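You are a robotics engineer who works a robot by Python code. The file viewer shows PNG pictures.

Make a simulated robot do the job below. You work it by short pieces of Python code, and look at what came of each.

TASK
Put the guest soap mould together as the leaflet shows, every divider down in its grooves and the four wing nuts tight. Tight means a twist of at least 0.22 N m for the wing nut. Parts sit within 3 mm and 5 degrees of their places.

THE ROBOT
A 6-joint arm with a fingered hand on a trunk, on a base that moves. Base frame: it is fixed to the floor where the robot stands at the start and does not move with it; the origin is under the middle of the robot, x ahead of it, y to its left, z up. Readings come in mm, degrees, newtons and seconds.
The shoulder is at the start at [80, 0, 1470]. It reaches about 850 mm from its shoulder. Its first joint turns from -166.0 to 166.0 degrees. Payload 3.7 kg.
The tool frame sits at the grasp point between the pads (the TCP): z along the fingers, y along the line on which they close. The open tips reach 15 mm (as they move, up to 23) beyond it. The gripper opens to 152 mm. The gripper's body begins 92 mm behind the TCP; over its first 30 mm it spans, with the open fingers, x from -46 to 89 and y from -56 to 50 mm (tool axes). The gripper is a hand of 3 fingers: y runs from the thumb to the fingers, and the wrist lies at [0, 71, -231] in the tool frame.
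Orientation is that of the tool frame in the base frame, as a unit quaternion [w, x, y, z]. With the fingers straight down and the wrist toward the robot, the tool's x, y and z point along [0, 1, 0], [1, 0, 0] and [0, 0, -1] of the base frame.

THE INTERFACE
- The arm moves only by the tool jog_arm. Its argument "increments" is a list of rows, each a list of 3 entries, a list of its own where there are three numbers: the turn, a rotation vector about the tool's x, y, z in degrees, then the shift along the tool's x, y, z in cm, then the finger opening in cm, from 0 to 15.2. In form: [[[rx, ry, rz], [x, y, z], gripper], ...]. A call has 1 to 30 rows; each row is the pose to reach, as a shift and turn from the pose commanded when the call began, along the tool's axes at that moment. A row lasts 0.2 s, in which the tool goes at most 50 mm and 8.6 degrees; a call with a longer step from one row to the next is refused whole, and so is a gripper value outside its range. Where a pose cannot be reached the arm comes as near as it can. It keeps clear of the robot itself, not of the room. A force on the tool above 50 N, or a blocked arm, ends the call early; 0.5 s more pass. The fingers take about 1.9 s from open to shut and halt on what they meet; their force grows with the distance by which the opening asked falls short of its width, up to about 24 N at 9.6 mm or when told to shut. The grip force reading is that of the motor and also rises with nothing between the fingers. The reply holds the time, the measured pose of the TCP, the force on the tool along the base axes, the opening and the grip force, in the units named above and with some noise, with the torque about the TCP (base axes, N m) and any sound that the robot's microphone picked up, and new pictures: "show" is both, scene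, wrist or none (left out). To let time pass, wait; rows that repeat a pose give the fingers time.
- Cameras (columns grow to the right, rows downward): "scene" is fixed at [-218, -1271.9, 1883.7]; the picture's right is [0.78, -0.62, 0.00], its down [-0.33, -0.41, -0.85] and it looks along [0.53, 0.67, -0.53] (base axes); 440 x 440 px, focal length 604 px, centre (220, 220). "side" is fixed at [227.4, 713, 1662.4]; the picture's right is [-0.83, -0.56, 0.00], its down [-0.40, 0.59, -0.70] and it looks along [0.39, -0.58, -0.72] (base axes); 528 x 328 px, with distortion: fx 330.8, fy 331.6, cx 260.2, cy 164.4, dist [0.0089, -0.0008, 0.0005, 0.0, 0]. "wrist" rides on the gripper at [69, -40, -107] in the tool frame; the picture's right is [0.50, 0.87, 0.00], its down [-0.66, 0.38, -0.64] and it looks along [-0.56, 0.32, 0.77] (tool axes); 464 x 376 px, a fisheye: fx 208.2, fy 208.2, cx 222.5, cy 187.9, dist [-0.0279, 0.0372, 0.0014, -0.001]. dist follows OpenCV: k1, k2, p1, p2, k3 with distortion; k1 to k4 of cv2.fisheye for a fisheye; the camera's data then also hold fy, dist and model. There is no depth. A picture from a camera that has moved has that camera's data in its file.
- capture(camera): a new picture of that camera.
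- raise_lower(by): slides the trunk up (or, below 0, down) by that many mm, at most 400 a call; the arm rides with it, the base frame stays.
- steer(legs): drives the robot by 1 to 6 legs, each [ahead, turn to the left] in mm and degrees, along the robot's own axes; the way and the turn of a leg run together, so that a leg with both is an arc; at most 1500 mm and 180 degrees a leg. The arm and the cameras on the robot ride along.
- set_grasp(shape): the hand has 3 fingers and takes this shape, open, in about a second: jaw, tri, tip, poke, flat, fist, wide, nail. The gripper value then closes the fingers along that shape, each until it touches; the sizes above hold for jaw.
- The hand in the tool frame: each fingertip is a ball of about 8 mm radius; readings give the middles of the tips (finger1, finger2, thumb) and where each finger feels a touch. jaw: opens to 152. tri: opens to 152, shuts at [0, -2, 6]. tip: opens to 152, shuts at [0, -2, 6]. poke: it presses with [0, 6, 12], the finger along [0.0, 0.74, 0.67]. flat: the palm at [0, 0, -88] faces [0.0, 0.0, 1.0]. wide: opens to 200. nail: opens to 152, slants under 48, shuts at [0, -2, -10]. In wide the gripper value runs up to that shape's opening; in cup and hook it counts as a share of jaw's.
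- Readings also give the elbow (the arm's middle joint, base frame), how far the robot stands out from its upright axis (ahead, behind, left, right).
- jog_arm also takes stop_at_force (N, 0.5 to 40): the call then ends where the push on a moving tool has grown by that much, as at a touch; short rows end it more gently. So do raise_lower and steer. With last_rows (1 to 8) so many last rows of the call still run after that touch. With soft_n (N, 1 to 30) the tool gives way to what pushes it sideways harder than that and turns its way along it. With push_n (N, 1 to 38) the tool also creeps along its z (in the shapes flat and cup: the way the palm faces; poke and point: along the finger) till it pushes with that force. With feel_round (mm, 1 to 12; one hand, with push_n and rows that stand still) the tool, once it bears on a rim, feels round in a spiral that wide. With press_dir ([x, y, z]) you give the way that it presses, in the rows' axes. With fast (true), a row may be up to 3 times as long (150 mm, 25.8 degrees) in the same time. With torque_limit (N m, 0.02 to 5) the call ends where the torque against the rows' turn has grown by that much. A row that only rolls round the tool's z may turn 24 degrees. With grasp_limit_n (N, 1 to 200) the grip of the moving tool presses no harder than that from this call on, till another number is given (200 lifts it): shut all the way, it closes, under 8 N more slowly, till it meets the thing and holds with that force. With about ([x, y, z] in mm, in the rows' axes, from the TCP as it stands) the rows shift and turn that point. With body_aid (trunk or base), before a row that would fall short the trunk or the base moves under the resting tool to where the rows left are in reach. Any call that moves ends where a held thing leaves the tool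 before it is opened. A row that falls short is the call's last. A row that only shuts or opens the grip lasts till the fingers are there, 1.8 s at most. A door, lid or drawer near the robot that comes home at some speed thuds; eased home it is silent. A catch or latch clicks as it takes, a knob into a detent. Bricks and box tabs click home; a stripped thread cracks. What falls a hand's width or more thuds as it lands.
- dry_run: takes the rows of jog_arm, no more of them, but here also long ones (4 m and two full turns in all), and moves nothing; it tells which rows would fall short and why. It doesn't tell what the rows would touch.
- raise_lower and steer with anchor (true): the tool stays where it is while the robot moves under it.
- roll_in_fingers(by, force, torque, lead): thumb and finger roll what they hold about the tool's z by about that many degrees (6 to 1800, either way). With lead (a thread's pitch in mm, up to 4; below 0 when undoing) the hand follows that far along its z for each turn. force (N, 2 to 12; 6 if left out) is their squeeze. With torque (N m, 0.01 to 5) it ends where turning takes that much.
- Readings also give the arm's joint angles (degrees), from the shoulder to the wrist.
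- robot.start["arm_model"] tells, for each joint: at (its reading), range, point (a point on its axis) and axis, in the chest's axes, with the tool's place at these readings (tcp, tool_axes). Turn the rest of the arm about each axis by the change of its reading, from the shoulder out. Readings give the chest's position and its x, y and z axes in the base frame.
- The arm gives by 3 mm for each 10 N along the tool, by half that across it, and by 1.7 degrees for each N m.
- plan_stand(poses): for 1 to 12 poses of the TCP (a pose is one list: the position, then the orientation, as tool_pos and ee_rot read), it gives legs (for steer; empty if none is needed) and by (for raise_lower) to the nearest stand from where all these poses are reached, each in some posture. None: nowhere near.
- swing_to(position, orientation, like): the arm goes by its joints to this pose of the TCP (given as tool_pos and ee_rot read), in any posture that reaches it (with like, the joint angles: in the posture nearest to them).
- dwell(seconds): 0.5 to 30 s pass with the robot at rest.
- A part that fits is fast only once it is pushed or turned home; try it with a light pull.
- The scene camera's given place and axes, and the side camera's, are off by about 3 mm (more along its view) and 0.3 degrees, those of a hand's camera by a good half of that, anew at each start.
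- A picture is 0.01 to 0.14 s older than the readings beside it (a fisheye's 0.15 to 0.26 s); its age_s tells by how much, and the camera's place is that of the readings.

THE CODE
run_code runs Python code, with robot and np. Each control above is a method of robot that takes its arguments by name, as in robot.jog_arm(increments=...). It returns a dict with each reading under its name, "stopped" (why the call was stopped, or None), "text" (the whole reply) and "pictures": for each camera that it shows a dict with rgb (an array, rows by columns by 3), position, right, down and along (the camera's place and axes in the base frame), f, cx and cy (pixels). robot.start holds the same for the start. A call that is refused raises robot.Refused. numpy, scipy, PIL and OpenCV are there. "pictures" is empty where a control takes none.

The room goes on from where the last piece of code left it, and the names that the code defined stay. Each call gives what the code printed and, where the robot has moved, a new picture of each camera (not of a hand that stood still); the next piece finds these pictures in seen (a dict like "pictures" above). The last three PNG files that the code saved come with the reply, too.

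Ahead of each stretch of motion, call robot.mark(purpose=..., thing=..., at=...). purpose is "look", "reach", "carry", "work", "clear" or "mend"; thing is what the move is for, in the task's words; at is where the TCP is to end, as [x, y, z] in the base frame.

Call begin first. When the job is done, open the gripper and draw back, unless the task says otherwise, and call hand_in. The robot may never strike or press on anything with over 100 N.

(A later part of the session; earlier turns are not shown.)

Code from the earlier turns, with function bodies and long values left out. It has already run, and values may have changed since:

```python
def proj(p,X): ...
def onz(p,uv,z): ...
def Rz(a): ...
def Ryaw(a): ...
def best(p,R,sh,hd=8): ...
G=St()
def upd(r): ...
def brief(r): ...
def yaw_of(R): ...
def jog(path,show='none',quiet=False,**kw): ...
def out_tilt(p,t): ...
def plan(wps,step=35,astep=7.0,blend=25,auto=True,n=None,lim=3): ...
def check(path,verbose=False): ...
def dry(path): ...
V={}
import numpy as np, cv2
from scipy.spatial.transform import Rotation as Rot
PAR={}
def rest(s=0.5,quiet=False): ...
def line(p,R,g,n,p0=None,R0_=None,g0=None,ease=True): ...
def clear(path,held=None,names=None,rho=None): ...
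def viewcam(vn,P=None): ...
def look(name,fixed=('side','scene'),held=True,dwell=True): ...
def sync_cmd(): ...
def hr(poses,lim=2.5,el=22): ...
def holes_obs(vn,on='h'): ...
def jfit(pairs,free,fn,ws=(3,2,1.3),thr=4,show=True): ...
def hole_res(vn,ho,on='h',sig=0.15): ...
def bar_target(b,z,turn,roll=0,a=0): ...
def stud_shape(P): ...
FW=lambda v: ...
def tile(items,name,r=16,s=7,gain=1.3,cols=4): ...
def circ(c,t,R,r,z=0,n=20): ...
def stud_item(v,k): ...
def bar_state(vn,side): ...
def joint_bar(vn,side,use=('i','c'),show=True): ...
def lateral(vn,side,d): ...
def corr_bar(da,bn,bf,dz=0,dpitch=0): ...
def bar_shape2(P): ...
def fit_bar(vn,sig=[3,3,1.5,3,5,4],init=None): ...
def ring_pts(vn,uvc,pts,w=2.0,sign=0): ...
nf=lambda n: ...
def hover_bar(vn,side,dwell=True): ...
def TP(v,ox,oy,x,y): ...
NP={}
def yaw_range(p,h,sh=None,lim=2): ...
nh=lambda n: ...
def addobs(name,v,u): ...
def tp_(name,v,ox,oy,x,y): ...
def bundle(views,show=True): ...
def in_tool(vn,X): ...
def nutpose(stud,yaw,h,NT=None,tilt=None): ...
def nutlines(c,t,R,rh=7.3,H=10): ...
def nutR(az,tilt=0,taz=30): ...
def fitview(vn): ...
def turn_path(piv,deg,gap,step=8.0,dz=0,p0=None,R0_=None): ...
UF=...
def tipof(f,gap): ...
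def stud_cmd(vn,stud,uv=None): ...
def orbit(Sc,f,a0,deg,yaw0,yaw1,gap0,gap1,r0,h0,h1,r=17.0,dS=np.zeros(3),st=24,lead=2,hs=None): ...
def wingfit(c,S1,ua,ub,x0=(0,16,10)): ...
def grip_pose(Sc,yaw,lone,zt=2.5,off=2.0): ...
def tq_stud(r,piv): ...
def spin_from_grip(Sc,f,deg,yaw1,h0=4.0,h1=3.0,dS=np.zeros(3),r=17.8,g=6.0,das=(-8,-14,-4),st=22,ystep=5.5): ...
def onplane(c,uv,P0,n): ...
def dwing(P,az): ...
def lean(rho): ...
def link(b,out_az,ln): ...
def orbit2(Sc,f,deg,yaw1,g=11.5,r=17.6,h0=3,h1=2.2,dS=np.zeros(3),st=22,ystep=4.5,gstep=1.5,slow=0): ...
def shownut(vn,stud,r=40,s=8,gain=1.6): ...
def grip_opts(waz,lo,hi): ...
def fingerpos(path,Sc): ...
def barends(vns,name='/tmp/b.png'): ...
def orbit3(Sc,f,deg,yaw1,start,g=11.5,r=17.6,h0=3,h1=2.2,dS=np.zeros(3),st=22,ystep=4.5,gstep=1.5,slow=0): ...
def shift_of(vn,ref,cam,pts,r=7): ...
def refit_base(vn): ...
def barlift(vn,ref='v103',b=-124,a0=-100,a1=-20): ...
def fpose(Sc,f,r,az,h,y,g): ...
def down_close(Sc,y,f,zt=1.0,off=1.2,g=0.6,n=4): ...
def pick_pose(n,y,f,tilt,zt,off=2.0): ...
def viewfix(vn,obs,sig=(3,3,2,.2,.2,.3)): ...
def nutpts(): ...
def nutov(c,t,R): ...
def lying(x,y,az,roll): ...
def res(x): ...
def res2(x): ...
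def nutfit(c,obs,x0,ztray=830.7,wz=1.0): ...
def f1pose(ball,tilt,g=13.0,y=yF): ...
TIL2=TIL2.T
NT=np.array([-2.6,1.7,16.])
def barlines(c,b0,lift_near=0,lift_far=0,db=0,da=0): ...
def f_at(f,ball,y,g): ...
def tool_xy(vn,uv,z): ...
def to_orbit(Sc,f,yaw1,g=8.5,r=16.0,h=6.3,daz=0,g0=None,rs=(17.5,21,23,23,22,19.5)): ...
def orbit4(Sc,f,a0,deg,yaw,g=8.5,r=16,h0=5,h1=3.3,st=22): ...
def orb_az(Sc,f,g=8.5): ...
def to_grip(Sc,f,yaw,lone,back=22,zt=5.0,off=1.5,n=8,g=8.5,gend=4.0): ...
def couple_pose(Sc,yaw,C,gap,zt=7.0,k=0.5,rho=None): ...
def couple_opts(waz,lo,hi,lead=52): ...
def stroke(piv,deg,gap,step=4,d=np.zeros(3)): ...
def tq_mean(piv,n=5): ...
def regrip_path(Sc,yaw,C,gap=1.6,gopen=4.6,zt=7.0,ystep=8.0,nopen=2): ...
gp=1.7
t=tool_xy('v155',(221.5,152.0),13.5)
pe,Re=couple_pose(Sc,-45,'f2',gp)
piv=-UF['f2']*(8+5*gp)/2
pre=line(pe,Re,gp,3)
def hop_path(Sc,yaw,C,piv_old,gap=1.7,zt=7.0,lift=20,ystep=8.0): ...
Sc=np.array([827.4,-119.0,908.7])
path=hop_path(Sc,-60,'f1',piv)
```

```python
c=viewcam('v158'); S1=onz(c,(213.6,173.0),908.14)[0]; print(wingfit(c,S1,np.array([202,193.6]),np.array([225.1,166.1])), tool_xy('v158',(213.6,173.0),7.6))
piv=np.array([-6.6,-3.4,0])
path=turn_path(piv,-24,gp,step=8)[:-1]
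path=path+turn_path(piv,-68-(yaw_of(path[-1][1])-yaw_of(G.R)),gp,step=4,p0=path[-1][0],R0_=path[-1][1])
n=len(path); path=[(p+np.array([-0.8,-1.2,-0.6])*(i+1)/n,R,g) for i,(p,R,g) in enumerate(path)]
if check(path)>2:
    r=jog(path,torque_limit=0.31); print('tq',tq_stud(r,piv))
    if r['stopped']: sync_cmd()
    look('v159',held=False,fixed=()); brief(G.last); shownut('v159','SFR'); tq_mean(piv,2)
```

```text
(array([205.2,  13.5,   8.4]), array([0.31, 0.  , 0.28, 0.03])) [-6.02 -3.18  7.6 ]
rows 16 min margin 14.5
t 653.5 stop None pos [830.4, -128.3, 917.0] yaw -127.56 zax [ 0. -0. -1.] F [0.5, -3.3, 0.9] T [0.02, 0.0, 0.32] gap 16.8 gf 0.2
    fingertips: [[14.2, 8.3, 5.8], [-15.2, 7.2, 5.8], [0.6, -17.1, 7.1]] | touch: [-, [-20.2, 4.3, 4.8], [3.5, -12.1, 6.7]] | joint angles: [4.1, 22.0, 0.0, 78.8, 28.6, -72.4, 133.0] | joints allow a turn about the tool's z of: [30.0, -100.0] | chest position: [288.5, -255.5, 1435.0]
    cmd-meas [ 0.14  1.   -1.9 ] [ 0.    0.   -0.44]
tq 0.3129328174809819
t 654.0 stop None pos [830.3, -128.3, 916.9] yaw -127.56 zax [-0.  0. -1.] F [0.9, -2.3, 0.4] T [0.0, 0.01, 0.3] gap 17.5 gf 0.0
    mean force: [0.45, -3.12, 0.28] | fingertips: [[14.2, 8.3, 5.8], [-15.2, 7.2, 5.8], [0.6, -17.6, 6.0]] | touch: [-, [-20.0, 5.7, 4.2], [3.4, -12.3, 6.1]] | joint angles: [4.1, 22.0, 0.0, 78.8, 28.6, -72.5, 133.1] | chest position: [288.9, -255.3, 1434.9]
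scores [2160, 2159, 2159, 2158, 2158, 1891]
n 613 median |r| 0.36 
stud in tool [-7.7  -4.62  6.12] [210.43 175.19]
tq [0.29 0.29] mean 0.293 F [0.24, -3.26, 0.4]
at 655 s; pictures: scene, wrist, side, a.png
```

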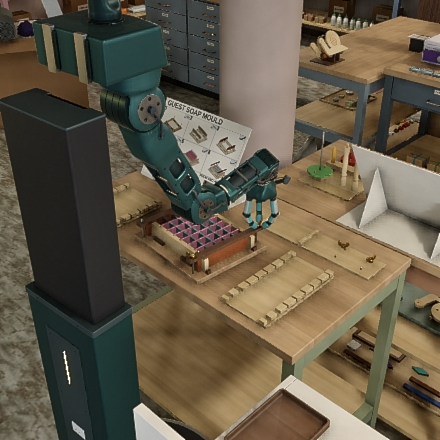

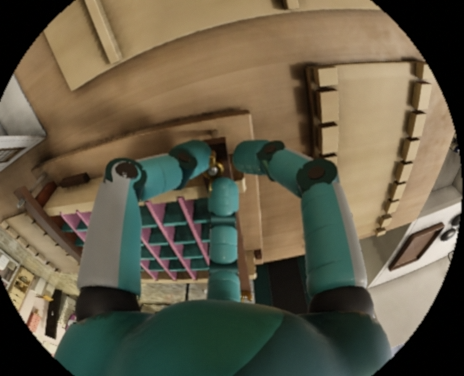

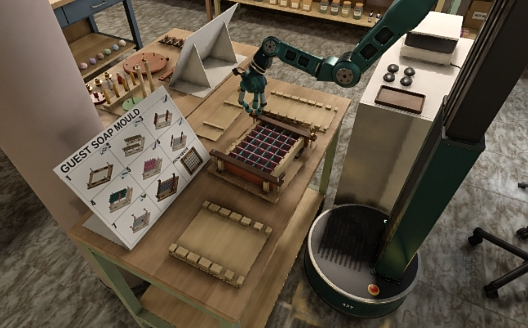

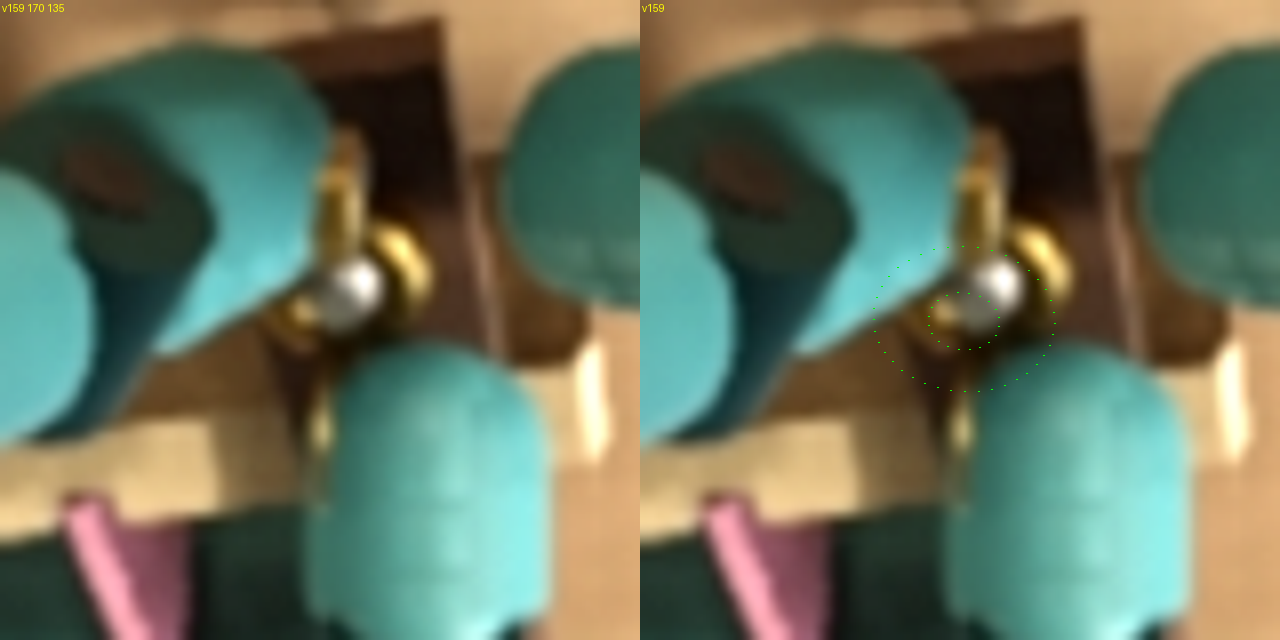

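```python
path=stroke(piv,-8,gp,step=3,d=[0,-0.5,0])
if check(path)>2:
    r=jog(path,torque_limit=0.08); print('tq',tq_stud(r,piv))
    if r['stopped']: sync_cmd()
    tq_mean(piv,2); brief(G.last)
print(NP); print(NT,TIL2)
```

```text
rows 4 min margin 29.5
t 656.0 stop None pos [829.6, -128.4, 915.9] yaw -135.43 zax [ 0.01  0.   -1.  ] F [1.1, -3.4, -0.4] T [0.04, 0.0, 0.32] gap 17.4 gf 0.0
    fingertips: [[14.2, 8.3, 5.8], [-15.5, 8.2, 6.1], [0.6, -17.6, 6.0]] | touch: [-, [-20.2, 5.3, 4.2], [2.6, -11.7, 6.1]] | joint angles: [3.2, 20.4, 0.0, 81.3, 24.1, -69.1, 141.6] | joints allow a turn about the tool's z of: [20.0, -110.0] | chest position: [288.9, -255.1, 1434.9]
    cmd-meas [-0.03  0.24 -0.8 ] [-0.12  0.3  -0.57]
tq 0.32028565539772275
tq [0.3 0.3] mean 0.300 F [0.82, -2.77, 0.52]
t 657.0 stop None pos [829.6, -128.3, 916.0] yaw -135.43 zax [ 0.01  0.   -1.  ] F [0.8, -2.5, 1.1] T [0.03, 0.02, 0.3] gap 16.8 gf 0.1
    mean force: [0.82, -2.77, 0.52] | fingertips: [[14.2, 8.3, 5.8], [-15.5, 8.2, 6.1], [0.6, -17.6, 6.0]] | touch: [-, [-20.8, 5.2, 4.5], [3.6, -11.5, 6.4]] | joint angles: [3.2, 20.4, 0.0, 81.4, 24.0, -69.1, 141.7] | chest position: [288.9, -255.2, 1434.9]
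{'n1': array([1029.66, -296.94,  840.44]), 'n1a': array([1021.52, -283.86,  851.57]), 'n1b': array([1037.4 , -309.16,  851.55]), 'peg1': array([1023.4 , -310.08,  837.73]), 'n2': array([ 994.97, -346.96,  840.4 ]), 'n2a': array([ 985.33, -327.97,  851.27]), 'n2b': array([ 984.69, -356.85,  851.3 ]), 'peg2': array([ 972.47, -316.33,  837.82]), 'n3': array([1034.77, -398.53,  840.65]), 'n3a': array([1050.93, -399.52,  851.47]), 'n3b': array([1021.1 , -395.92,  851.12]), 'n4': array([ 983.98, -405.28,  840.6 ]), 'n4a': array([ 995.19, -410.98,  851.79]), 'n4b': array([ 970.18, -395.38,  851.11]), 'c1': array([1062.09, -430.85,  831.2 ]), 'c2': array([ 965.85, -445.85,  831.24]), 'n2old': array([ 985.57, -343.21,  840.61]), 'peg4': array([ 983.98, -405.28,  837.7 ])}
[-2.6  1.7 16. ] [[ 1.    0.    0.02]
 [ 0.    1.   -0.02]
 [-0.02  0.02  1.  ]]
at 657 s; pictures: scene, wrist, side
```

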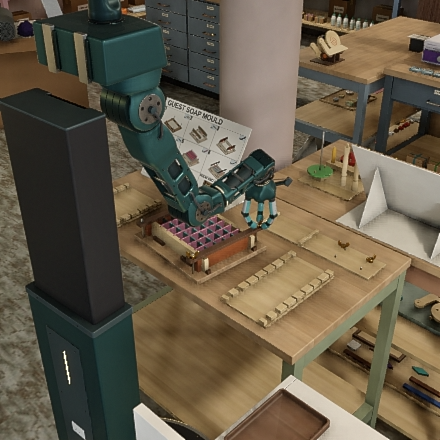

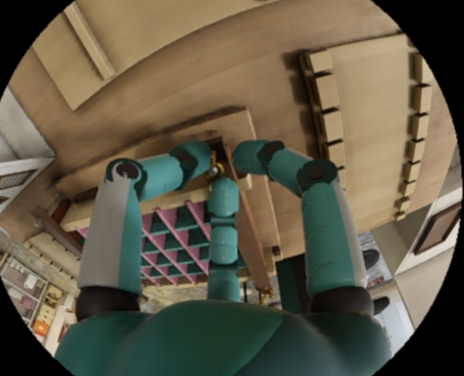

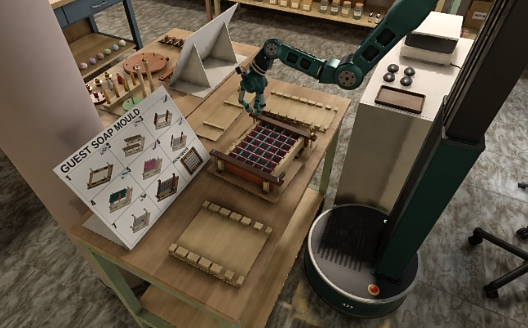

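```python
for n,opts_ in (('n3',[(-158,'f1'),(-98,'th'),(-218,'f2')]),('n1',[(-148,'th'),(-208,'f1'),(-88,'f2')])):
    for y,f in opts_:
        print(n,y,f,grip_opts(172 if n=='n3' else 122,y-2,y+2),[(t,hr([pick_pose(n,y,f,t,6.5),pick_pose(n,y,f,t,40)])) for t in (0,2,4,6,8,10)])
for P,y in (((830,-125,960),-125),((870,-200,950),-140),((900,-250,940),-145),((930,-290,930),-150),((970,-330,920),-155)):
    print(P,y,hr([(np.array(P,float),Ryaw(y))]))
```

```text
n3 -158 f1 [(-158.0, 'f1')] [(0, None), (2, None), (4, None), (6, (1069, 1079)), (8, (979, 1159)), (10, (939, 1199))]
n3 -98 th [(-98.0, 'th')] [(0, None), (2, None), (4, None), (6, None), (8, None), (10, None)]
n3 -218 f2 [] [(0, None), (2, None), (4, None), (6, (999, 1159)), (8, (949, 1199)), (10, (919, 1219))]
n1 -148 th [(-148.0, 'th')] [(0, None), (2, (1029, 1149)), (4, (979, 1199)), (6, (939, 1229)), (8, (909, 1249)), (10, (909, 1269))]
n1 -208 f1 [] [(0, (1049, 1139)), (2, (989, 1189)), (4, (949, 1219)), (6, (919, 1249)), (8, (909, 1269)), (10, (909, 1279))]
n1 -88 f2 [(-88.0, 'f2')] [(0, None), (2, None), (4, None), (6, None), (8, None), (10, None)]
(830, -125, 960) -125 (1239, 1479)
(870, -200, 950) -140 (1189, 1479)
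(900, -250, 940) -145 (1129, 1479)
(930, -290, 930) -150 (1009, 1479)
(970, -330, 920) -155 (909, 1399)
at 657 s; pictures: none, as the robot has not moved
```

```python
robot.mark(purpose='clear',thing='wing nut (far right)',at=[832,-130,950])
def lift_off(piv,angs=((7,0),(14,3),(19,12)),gap=None):
    p0=G.p.copy(); C0=p0+G.R@piv
    return [(C0+Rz(a)@(p0-C0)+[0,0,dz],Rz(a)@G.R,G.gap if gap is None else gap) for a,dz in angs]
def after(pre,wps,**kw):
    sv=(G.p,G.R,G.gap); G.p,G.R,G.gap=pre[-1]
    try: out=plan(wps,**kw)
    finally: G.p,G.R,G.gap=sv
    return out
pre=lift_off(piv)
mid=np.array([935,-300,925.])
path=pre+after(pre,[(pre[-1][0]+[6,-8,30],-118,gp),(mid,-150,2.6)],step=36)
clear(path); dry(path); print(hr([(mid,Ryaw(-150))]))
print([p.round(0).tolist() for p,R,g in path])
if check(path)>2:
    r=jog(path[:4],quiet=True); print(r['wrist_force'],r['stopped']) if False else None
```

```text
0:stud/h 0:stud/h 0:stud/h 9:stud/h 24:stud/h 45:stud/h 68:stud/h 91:BR_/h 93:table/h 89:table/h 87:table/h
every row is in reach
fingertips at the last pose, as now bent (base frame): [[935.0, -316.0, 920.0], [921.0, -291.0, 920.0], [950.0, -292.0, 920.0]]
(909, 1469)
[[830.0, -128.0, 915.0], [831.0, -127.0, 918.0], [832.0, -127.0, 927.0], [835.0, -131.0, 943.0], [850.0, -156.0, 953.0], [867.0, -184.0, 948.0], [883.0, -212.0, 942.0], [900.0, -241.0, 937.0], [917.0, -269.0, 931.0], [929.0, -290.0, 927.0], [935.0, -300.0, 925.0]]
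rows 11 min margin 33.3
at 658 s; pictures: scene, wrist, side
```

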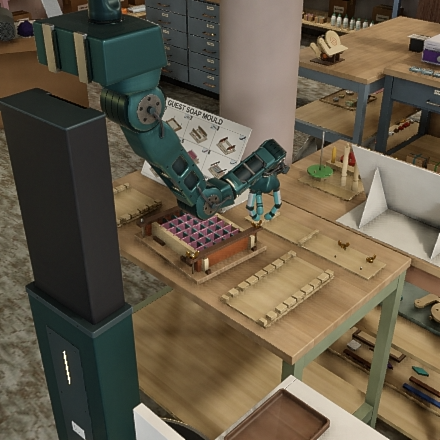

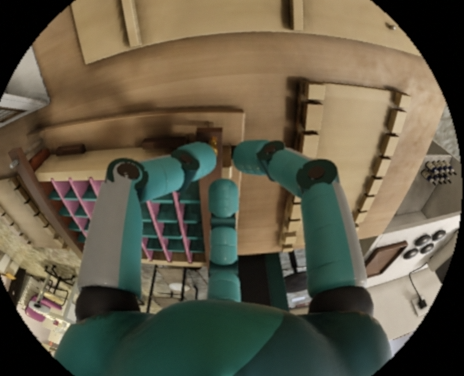

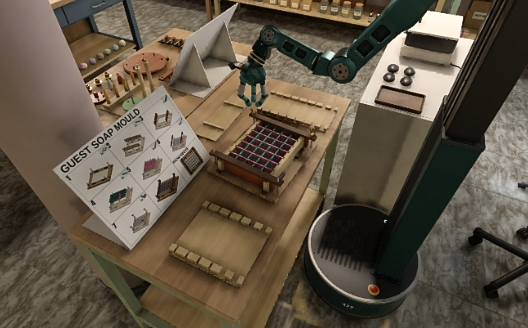

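```python
robot.mark(purpose='reach',thing='third wing nut',at=[1034,-398,847])
r=jog(path[4:])
def trunk_anchor(by):
    xy=G.sh[:2].copy(); r=robot.raise_lower(by=by,anchor=True); upd(r); G.sh[:2]=xy; brief(r); print(sync_cmd(),G.p,G.sh); return r
r=trunk_anchor(-305)
print(r['elbow'])
```

```text
t 660.5 stop None pos [936.1, -299.9, 924.4] yaw -150.16 zax [-0.  0. -1.] F [-0.6, -0.6, 0.3] T [0.0, 0.01, 0.01] gap 26.3 gf 0.2
    fingertips: [[18.3, 9.9, 6.0], [-17.9, 10.9, 6.1], [-0.7, -21.0, 5.7]] | joint angles: [22.3, 43.1, 0.0, 42.6, 30.0, -57.3, 129.3] | joints allow a turn about the tool's z of: [30.0, -20.0] | chest position: [288.7, -254.2, 1435.6]
    cmd-meas [-1.1 -0.1  0.6] [-0.02 -0.26  0.16]
t 665.4 stop None pos [937.0, -299.9, 925.2] yaw -150.00 zax [-0. -0. -1.] F [0.8, -0.2, 0.5] T [-0.02, 0.0, -0.03] gap 26.1 gf 0.0
    fingertips: [[18.3, 9.9, 6.0], [-17.9, 10.9, 6.1], [-0.7, -21.0, 5.7]] | joint angles: [22.3, 59.6, 0.0, 77.3, 25.6, -103.2, 152.8] | chest position: [288.5, -254.1, 1130.7]
(array([ 0.72,  0.2 , -0.19]), array([ 0.01, -0.  , -0.  ])) [ 935.72 -299.8   924.81] [ 367.07 -238.11 1130.7 ]
[674.7, -298.2, 986.9]
at 665 s; pictures: scene, wrist, side
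```

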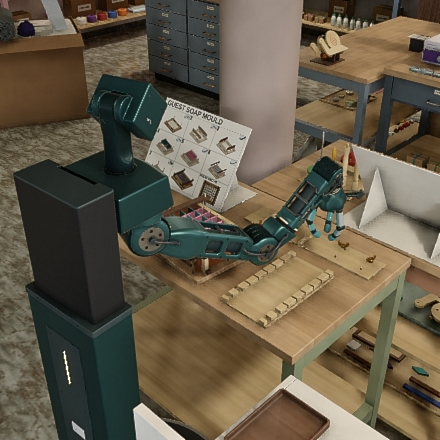

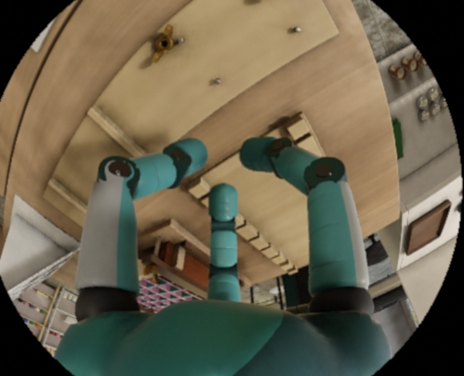

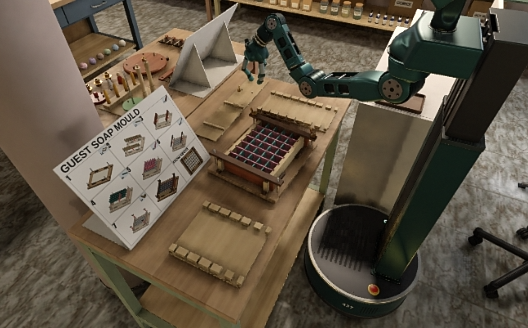

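```python
for t in (6.5,7,7.5,8):
    pg,Rg=pick_pose('n3',-158,'f1',t,6.5); print(t,[ (round(best(pg+[0,0,dz],Rg,G.sh,G.hd)[0],1),best(pg+[0,0,dz],Rg,G.sh,G.hd)[1]) for dz in (-2,26)])
```

```text
6.5 [(-99, None), (np.float64(21.4), array([ 28.82,  76.5 ,  23.42,  27.49, -63.15, 135.07]))]
7 [(np.float64(20.6), array([ 28.83,  74.14,  22.57,  28.47, -59.88, 133.08])), (np.float64(25.1), array([ 28.83,  74.84,  27.06,  27.19, -64.47, 135.82]))]
7.5 [(np.float64(24.4), array([ 28.85,  72.4 ,  26.37,  28.09, -61.26, 133.92])), (np.float64(27.9), array([ 28.85,  73.52,  29.91,  27.01, -65.39, 136.33]))]
8 [(np.float64(27.3), array([ 28.86,  71.05,  29.27,  27.87, -62.19, 134.47])), (np.float64(30.3), array([ 28.86,  72.39,  32.32,  26.89, -66.09, 136.72]))]
at 665 s; pictures: none, as the robot has not moved
```

```python
TL=7.2
pg,Rg=pick_pose('n3',-158,'f1',TL,6.5)
tv=Rot.from_matrix(out_tilt(NP['n3'],TL)).as_rotvec(degrees=True)
path=plan([(pg+[-12,10,42],-157,2.6,tv*0.9),(pg+[0,0,27],-158,2.6,tv)],step=34,auto=False)
clear(path); dry(path); print([p.round(0).tolist() for p,R,g in path])
if check(path)>2:
    r=jog(path); look('v160',held=False,fixed=())
    c=viewcam('v160'); pts={k:proj(c,NP[k])[0] for k in ('n3','n3a','n3b','n1','peg1','peg2','peg4','c1','c2')}
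    print({k:v.round(1).tolist() for k,v in pts.items()})
    tile([('v160',pts[k],k+' %d %d'%(int(pts[k][0])-24,int(pts[k][1])-24),[[pts[k]]]) for k in ('n3','n1','peg2','peg4','c1','c2')],'/tmp/a.png',r=24,s=10,cols=3)
```

```text
82:table/h 72:table/h 63:table/h 53:table/h 42:table/h 34:table/h
every row is in reach
fingertips at the last pose, as now bent (base frame): [[1033.0, -417.0, 868.0], [1018.0, -384.0, 866.0], [1054.0, -388.0, 870.0]]
[[947.0, -311.0, 920.0], [969.0, -333.0, 911.0], [991.0, -355.0, 902.0], [1012.0, -376.0, 893.0], [1028.0, -391.0, 882.0], [1034.0, -396.0, 874.0]]
rows 6 min margin 15.0
t 667.0 stop None pos [1034.0, -396.6, 874.6] yaw -158.11 zax [ 0.12 -0.03 -0.99] F [-0.6, -0.2, 0.0] T [0.0, 0.0, 0.0] gap 26.1 gf 0.2
    fingertips: [[18.3, 9.9, 6.0], [-17.9, 10.9, 6.1], [-0.7, -21.0, 5.7]] | joint angles: [28.7, 73.6, 0.0, 30.0, 26.8, -65.9, 136.7] | joints allow a turn about the tool's z of: [20.0, 0.0] | chest position: [288.3, -254.2, 1130.8]
    cmd-meas [ 0.25  0.24 -0.53] [0.   0.02 0.11]
{'n3': [227.7, 151.3], 'n3a': [214.2, 139.9], 'n3b': [235.5, 172.1], 'n1': [150.2, 212.8], 'peg1': [163.4, 209.4], 'peg2': [201.9, 237.0], 'peg4': [269.0, 189.1], 'c1': [240.1, 96.6], 'c2': [314.5, 176.7]}
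at 667 s; pictures: scene, wrist, side, a.png
```

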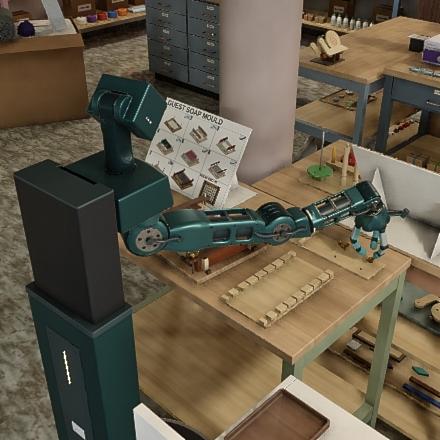

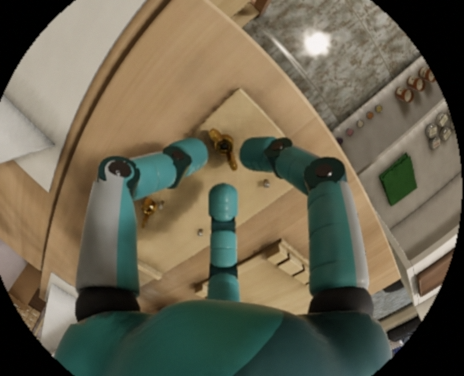

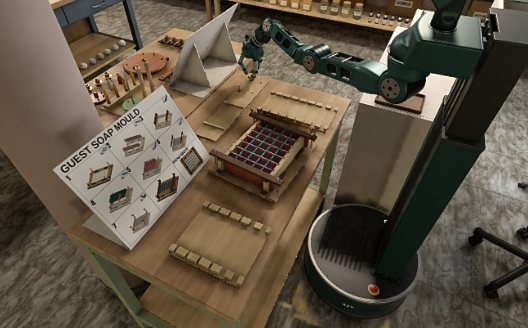

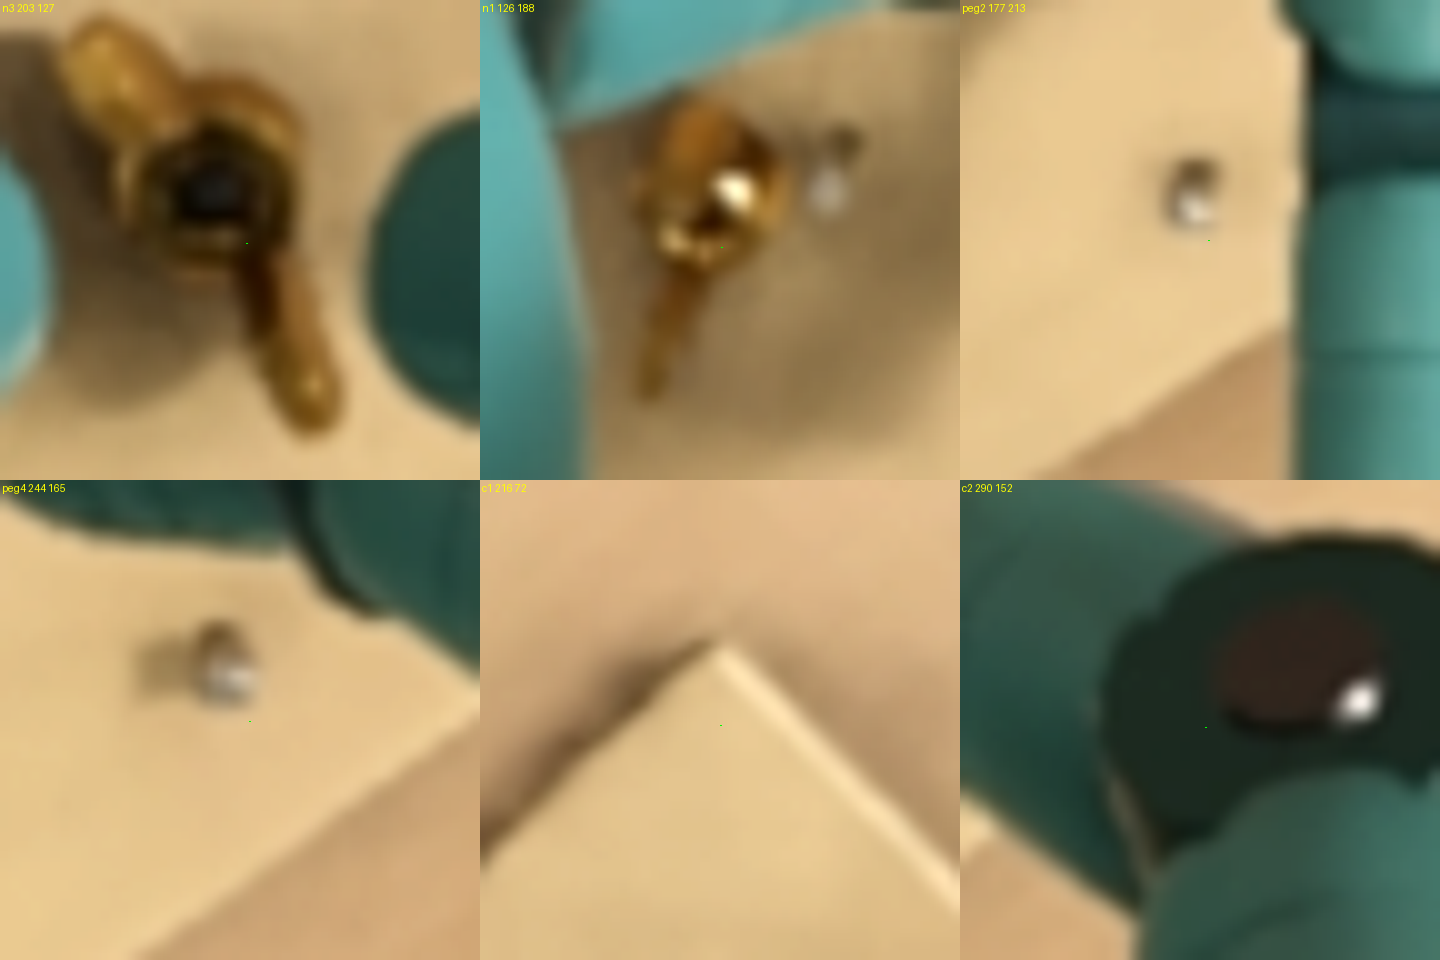

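```python
obs={'n3':(223.8,146.5),'n1':(148.5,210.0),'peg1':(160.8,207.2),'peg2':(200.3,234.0),'peg4':(266.8,185.0)}
viewfix('v160',obs)
c=viewcam('v160'); N=onz(c,(223.8,146.5),NP['n3'][2])[0]; print(N,NP['n3'],in_tool('v160',N))
print(wingfit(c,N,np.array([212.6,134.5]),np.array([234.2,166.0])))
print(onz(c,(240,88.5),831.2),NP['c1'])
cp,cR=V['v160']['cmd']; Nc=cp+cR@in_tool('v160',N); print('Nc',Nc)
```

```text
[-4.35  0.04  0.78  0.01  0.02 -0.51] [ 0.4  0.3 -0.5  0.   0.3 -0.7 -0.2  0.3 -0.1 -0.1]
[1035.13 -398.41  840.65] [1034.77 -398.53  840.65] [ 1.98  0.23 35.14]
(array([353.8,  14.8,   8. ]), array([-0.46, -0.05, -0.49, -0.08]))
[[1062.32 -434.74  831.2 ]] [1062.09 -430.85  831.2 ]
Nc [1039.05 -399.3   839.33]
at 667 s; pictures: none, as the robot has not moved
```

```python
def pick_pose2(Nc,y,f,tilt,zt,off=2.0):
    R=out_tilt(Nc,tilt)@Ryaw(y); return Nc-R@(UF[f]*off+[0,0,zt]),R
TL=8.2; pg,Rg=pick_pose2(Nc,-156.5,'f1',TL,6.5)
print([(round(best(pg+[0,0,dz],Rg,G.sh,G.hd)[0],1)) for dz in (-4,-2,0,20)])
R1=G.R@Rot.from_rotvec(Rot.from_matrix(G.R.T@Rg).as_rotvec()*0.7).as_matrix()
path=[(pg+(G.p-pg)*[0.3,0.3,0]+[0,0,24],R1,2.6),(pg+[0,0,19],Rg,2.6),(pg+[0,0,14],Rg,2.6)]
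dry(path+[(pg+[0,0,-3],Rg,2.6)])
if check(path)>2:
    r=jog(path); look('v161',held=False,fixed=())
    c=viewcam('v161'); 
    P_=dict(PAR); 
    uvp=proj(c,N)[0]; print(uvp)
    tile([('v161',(225,160),'v161 185 120',[])],'/tmp/a.png',r=40,s=10,cols=1)
```

```text
[np.float64(14.7), np.float64(16.0), np.float64(17.0), np.float64(22.0)]
every row is in reach
fingertips at the last pose, as now bent (base frame): [[1037.0, -418.0, 837.0], [1022.0, -385.0, 834.0], [1058.0, -389.0, 839.0]]
rows 3 min margin 20.9
t 668.4 stop None pos [1038.6, -396.3, 861.0] yaw -156.68 zax [ 0.14 -0.03 -0.99] F [-0.2, -0.1, 0.0] T [-0.01, 0.02, 0.0] gap 26.1 gf 0.0
    fingertips: [[18.3, 9.9, 6.0], [-17.9, 10.9, 6.1], [-0.7, -21.0, 5.7]] | joint angles: [28.8, 74.1, 0.0, 25.3, 29.1, -62.0, 132.5] | joints allow a turn about the tool's z of: [30.0, 0.0] | chest position: [288.4, -254.1, 1130.8]
    cmd-meas [-0.22 -0.8  -1.27] [-0.27 -0.    0.16]
[228.21 167.74]
at 669 s; pictures: scene, wrist, side, a.png
```

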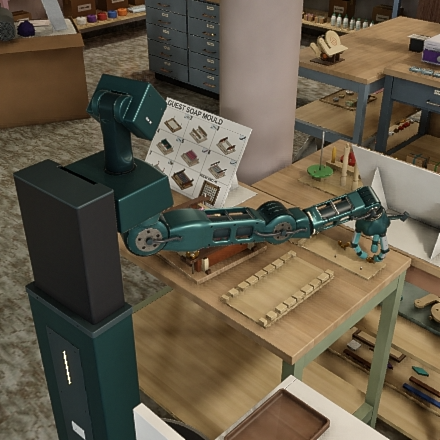

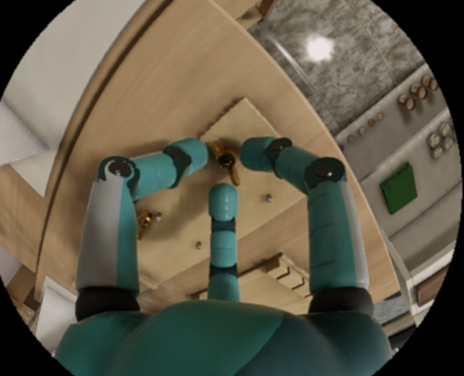

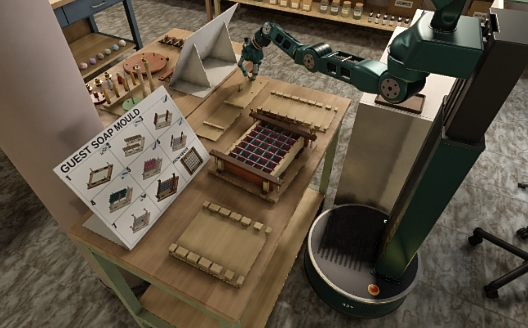

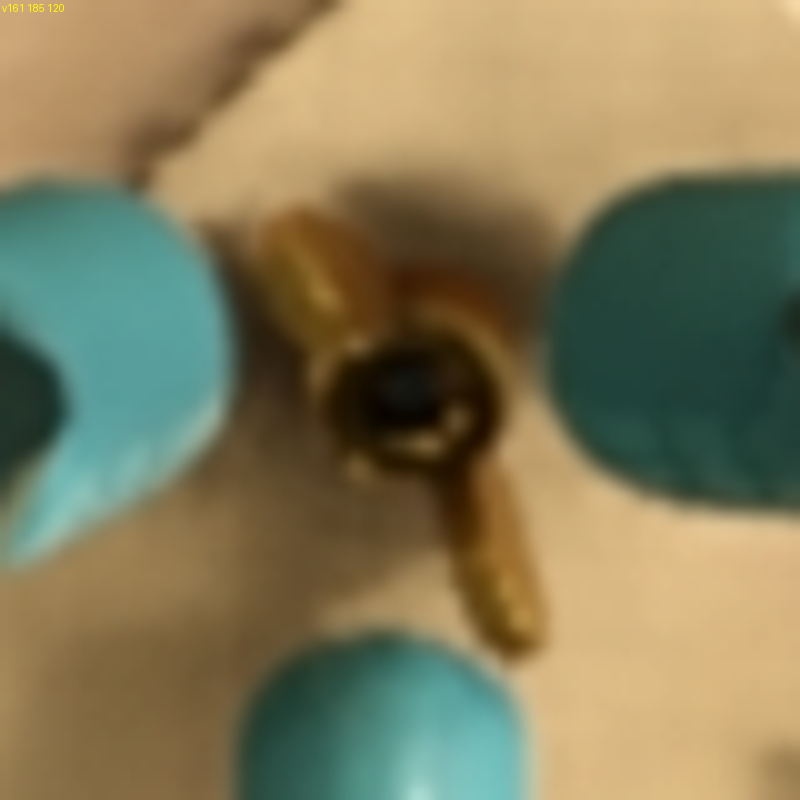

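```python
e=G.R.T@(Nc-G.p); print('expected',e)
for z in (e[2],e[2]+1.5): print(tool_xy('v161',(226.0,159.8),z))
obs={'n3':(226.0,159.8),'peg4':(268.8,199.6),'peg2':(198.3,246.3),'peg1':(157.6,218.4)}
tile([('v161',u,k+' %d %d'%(int(u[0])-12,int(u[1])-12),[[u]]) for k,u in obs.items()],'/tmp/a.png',r=12,s=14,cols=4)
```

```text
expected [ 0.53  2.6  20.36]
[ 0.31  2.95 20.36]
[-0.5   3.45 21.86]
at 669 s; pictures: a.png
```

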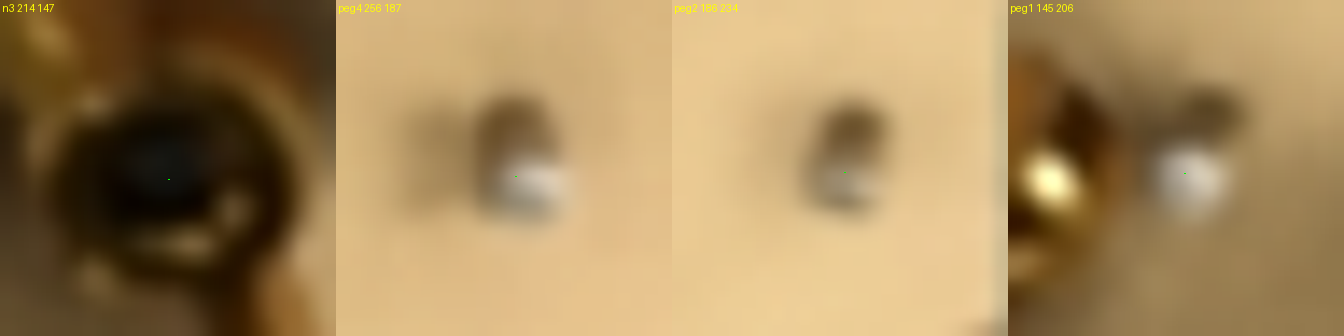

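```python
path=[(pg+[0,0,z],Rg,2.6) for z in (10,6,3.5,1.5,-0.5,-2.5)]
r=jog(path,stop_at_force=3)
if r['stopped']: print(sync_cmd())
print(G.p-pg)
r=rest()
```

```text
t 671.0 stop stopped in row 6: the force on the tool changed by as much as was asked; the commanded pose now lies on the row's line, as far along as the tool got pos [1037.1, -397.9, 846.2] yaw -156.68 zax [ 0.14 -0.03 -0.99] F [0.5, 0.1, 2.8] T [0.03, 0.04, 0.01] gap 25.1 gf 0.1
    fingertips: [[18.3, 9.9, 6.0], [-17.8, 9.7, 5.8], [-0.7, -21.0, 5.7]] | touch: [-, [-14.1, 14.4, 16.2], -] | joint angles: [28.9, 74.8, 0.0, 20.6, 30.2, -58.5, 130.2] | joints allow a turn about the tool's z of: [30.0, 0.0] | chest position: [287.7, -253.0, 1132.3] | stopped in row 6: the force on the tool changed by as much as was asked; the commanded pose now lies on the row's line, as far along as the tool got
    cmd-meas [0. 0. 0.] [0. 0. 0.]
(array([ 1.31,  0.78, -1.3 ]), array([-0.36,  0.04,  0.15]))
[ 0.03 -0.02 -0.83]
t 671.5 stop None pos [1037.4, -398.1, 846.0] yaw -156.68 zax [ 0.14 -0.03 -0.99] F [-0.2, 0.7, 2.1] T [0.05, 0.02, -0.04] gap 25.7 gf 0.0
    mean force: [-0.27, 1.05, 2.38] | fingertips: [[18.3, 9.9, 6.0], [-17.8, 9.7, 5.8], [-0.7, -21.0, 5.7]] | touch: [-, [-14.0, 14.5, 14.4], -] | joint angles: [28.9, 74.8, 0.0, 20.6, 30.2, -58.5, 130.2] | chest position: [288.1, -253.1, 1132.3]
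at 671 s; pictures: scene, wrist, side
```

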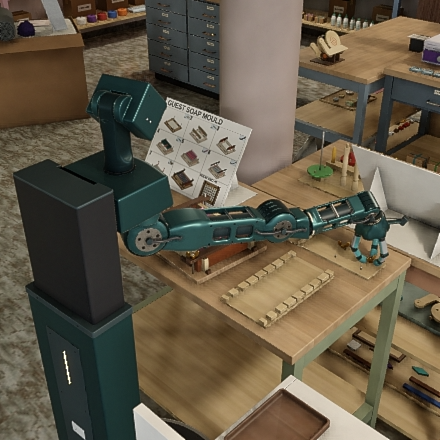

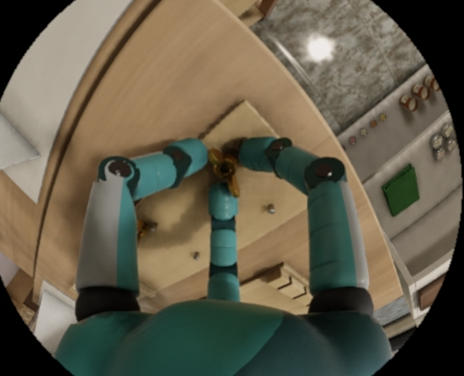

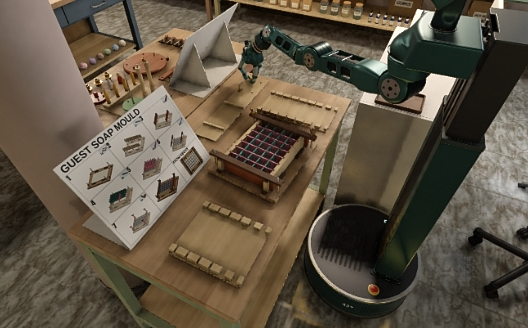

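```python
look('v162',held=False,fixed=(),dwell=False)
tile([('v162',(225,170),'v162 185 130',[])],'/tmp/a.png',r=40,s=10,cols=1,gain=1.7)
```

```text
at 671 s; pictures: a.png
```

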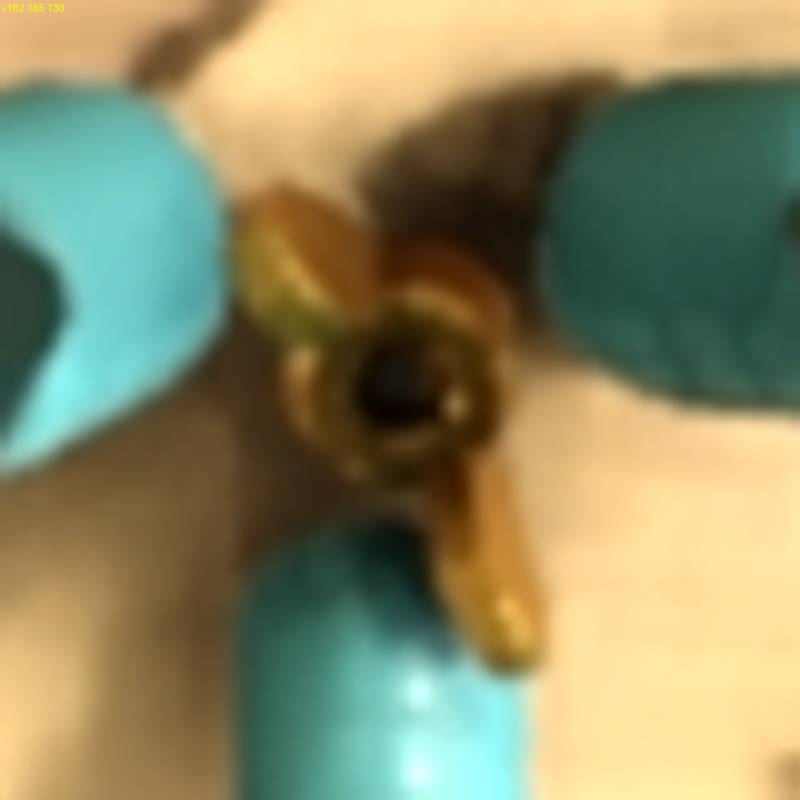

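```python
d=G.R@np.array([-1.0,1.3,0]); d[2]=0
p=G.p+d+[0,0,-0.8]
r=jog([(p,G.R.copy(),2.6)]*2+[(p+[0,0,-0.6],G.R.copy(),0.0)]*5,push_n=5,grasp_limit_n=6)
print(sync_cmd())
look('v163',held=False,fixed=()); brief(G.last)
tile([('v163',(225,170),'v163 185 130',[]),('v141',(225,170),'v141',[])],'/tmp/a.png',r=40,s=8,cols=2,gain=1.7)
```

```text
t 673.4 stop None pos [1039.0, -397.4, 843.6] yaw -156.68 zax [ 0.14 -0.03 -0.99] F [-1.3, 1.0, 4.0] T [-0.03, 0.03, -0.01] gap 14.3 gf 5.9
    mean force: [-0.91, 0.71, 3.4] | fingertips: [[13.3, 7.7, 6.1], [-10.9, 5.9, 5.4], [0.1, -13.1, 6.2]] | touch: [[9.6, 5.3, 7.5], [-4.7, 8.2, 6.1], [3.9, -9.3, 6.1]] | joint angles: [28.8, 73.8, 0.0, 22.3, 30.0, -59.0, 130.6] | joints allow a turn about the tool's z of: [30.0, 0.0] | chest position: [287.5, -252.9, 1132.3]
    cmd-meas [0. 0. 0.] [0. 0. 0.]
(array([-1.88,  0.53, -2.56]), array([-0.2 ,  0.08,  0.17]))
t 673.9 stop None pos [1039.1, -397.4, 843.6] yaw -156.68 zax [ 0.14 -0.03 -0.99] F [-1.2, 1.9, 4.3] T [-0.04, 0.03, -0.01] gap 14.3 gf 5.6
    mean force: [-1.01, 1.5, 3.43] | fingertips: [[13.3, 7.7, 6.1], [-10.9, 5.9, 5.4], [0.1, -13.1, 6.2]] | touch: [[8.4, 4.7, 6.7], [-6.2, 8.6, 6.1], [3.5, -9.9, 5.8]] | joint angles: [28.8, 73.8, 0.0, 22.3, 30.0, -59.1, 130.6] | chest position: [287.6, -252.9, 1132.3]
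at 674 s; pictures: scene, wrist, side, a.png
```

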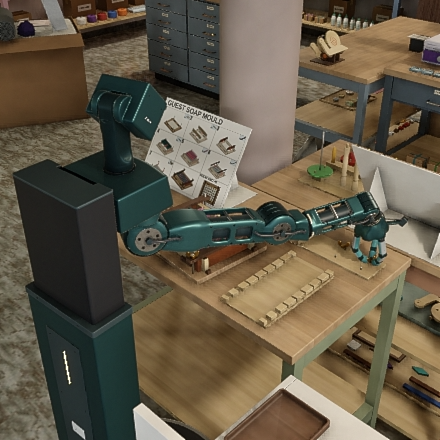

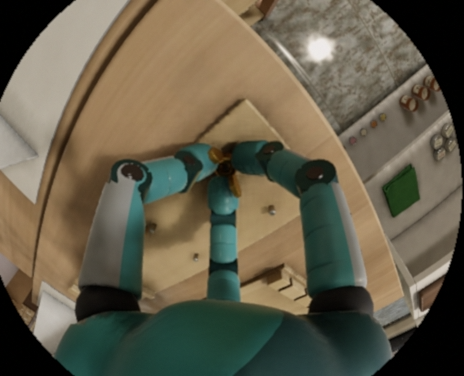

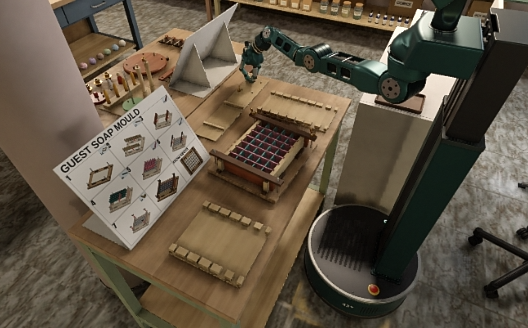

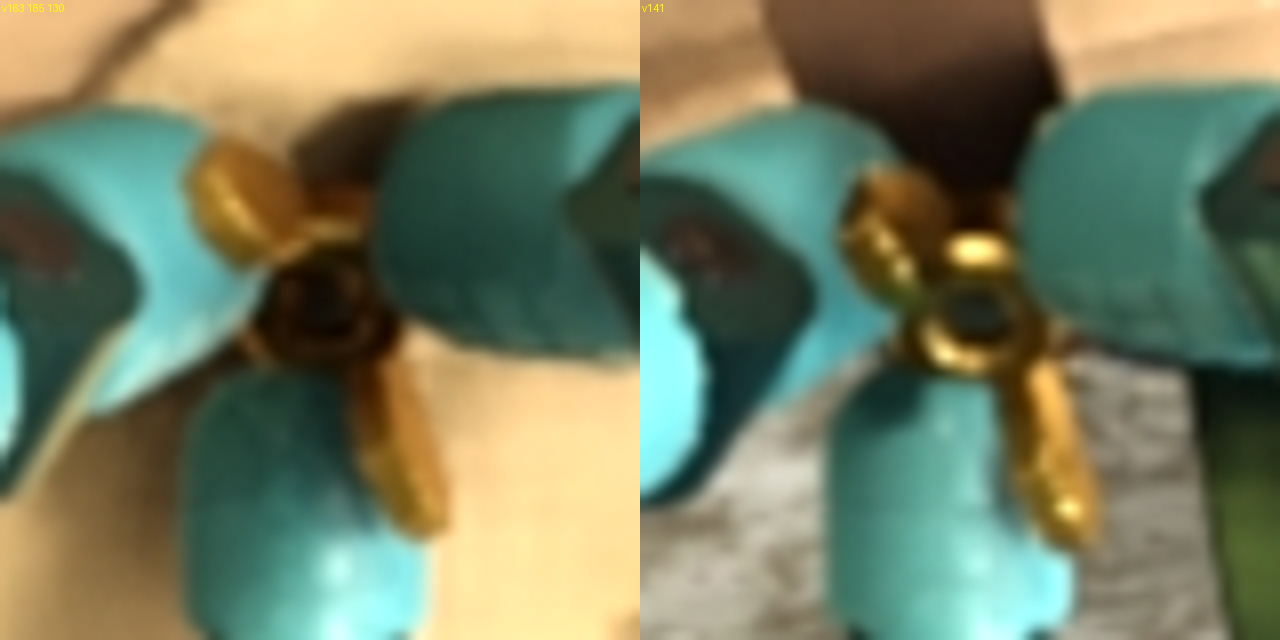

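```python
robot.mark(purpose='carry',thing='third wing nut',at=[816,129,920])
Rpick=G.R.copy(); p=G.p.copy()
path=[(p+[0,0,z],Rpick,0.0) for z in (2,5,9,14,21,30)]
if check(path)>2:
    r=jog(path); look('v164',held=False,fixed=()); brief(G.last)
    tile([('v164',(225,170),'v164 185 130',[]),('v163',(225,170),'v163',[])],'/tmp/a.png',r=40,s=8,cols=2,gain=1.7)
```

```text
rows 6 min margin 15.9
t 675.5 stop None pos [1036.5, -397.0, 870.2] yaw -156.68 zax [ 0.14 -0.03 -0.99] F [-0.4, -0.4, 0.4] T [-0.01, 0.03, 0.02] gap 13.8 gf 5.6
    fingertips: [[13.3, 7.7, 6.1], [-11.3, 6.7, 4.3], [0.1, -13.1, 6.2]] | touch: [[9.5, 3.6, 6.8], [-4.9, 6.9, 5.4], [3.1, -8.7, 5.8]] | joint angles: [28.9, 73.8, 0.0, 28.3, 28.4, -64.2, 133.9] | joints allow a turn about the tool's z of: [30.0, 0.0] | chest position: [288.2, -254.3, 1131.8]
    cmd-meas [0.62 0.13 0.84] [-0.35  0.05  0.16]
t 676.0 stop None pos [1036.6, -397.0, 870.0] yaw -156.68 zax [ 0.14 -0.03 -0.99] F [-0.8, -0.6, 0.6] T [0.01, 0.03, -0.02] gap 13.8 gf 6.4
    mean force: [-0.34, -0.11, -0.55] | fingertips: [[13.3, 7.7, 6.1], [-11.3, 6.7, 4.3], [0.1, -13.1, 6.2]] | touch: [[9.2, 4.2, 6.2], [-5.1, 7.1, 5.1], [2.3, -7.4, 5.5]] | joint angles: [28.9, 73.8, 0.0, 28.2, 28.5, -64.2, 133.8] | chest position: [288.3, -254.3, 1131.8]
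at 676 s; pictures: scene, wrist, side, a.png
```

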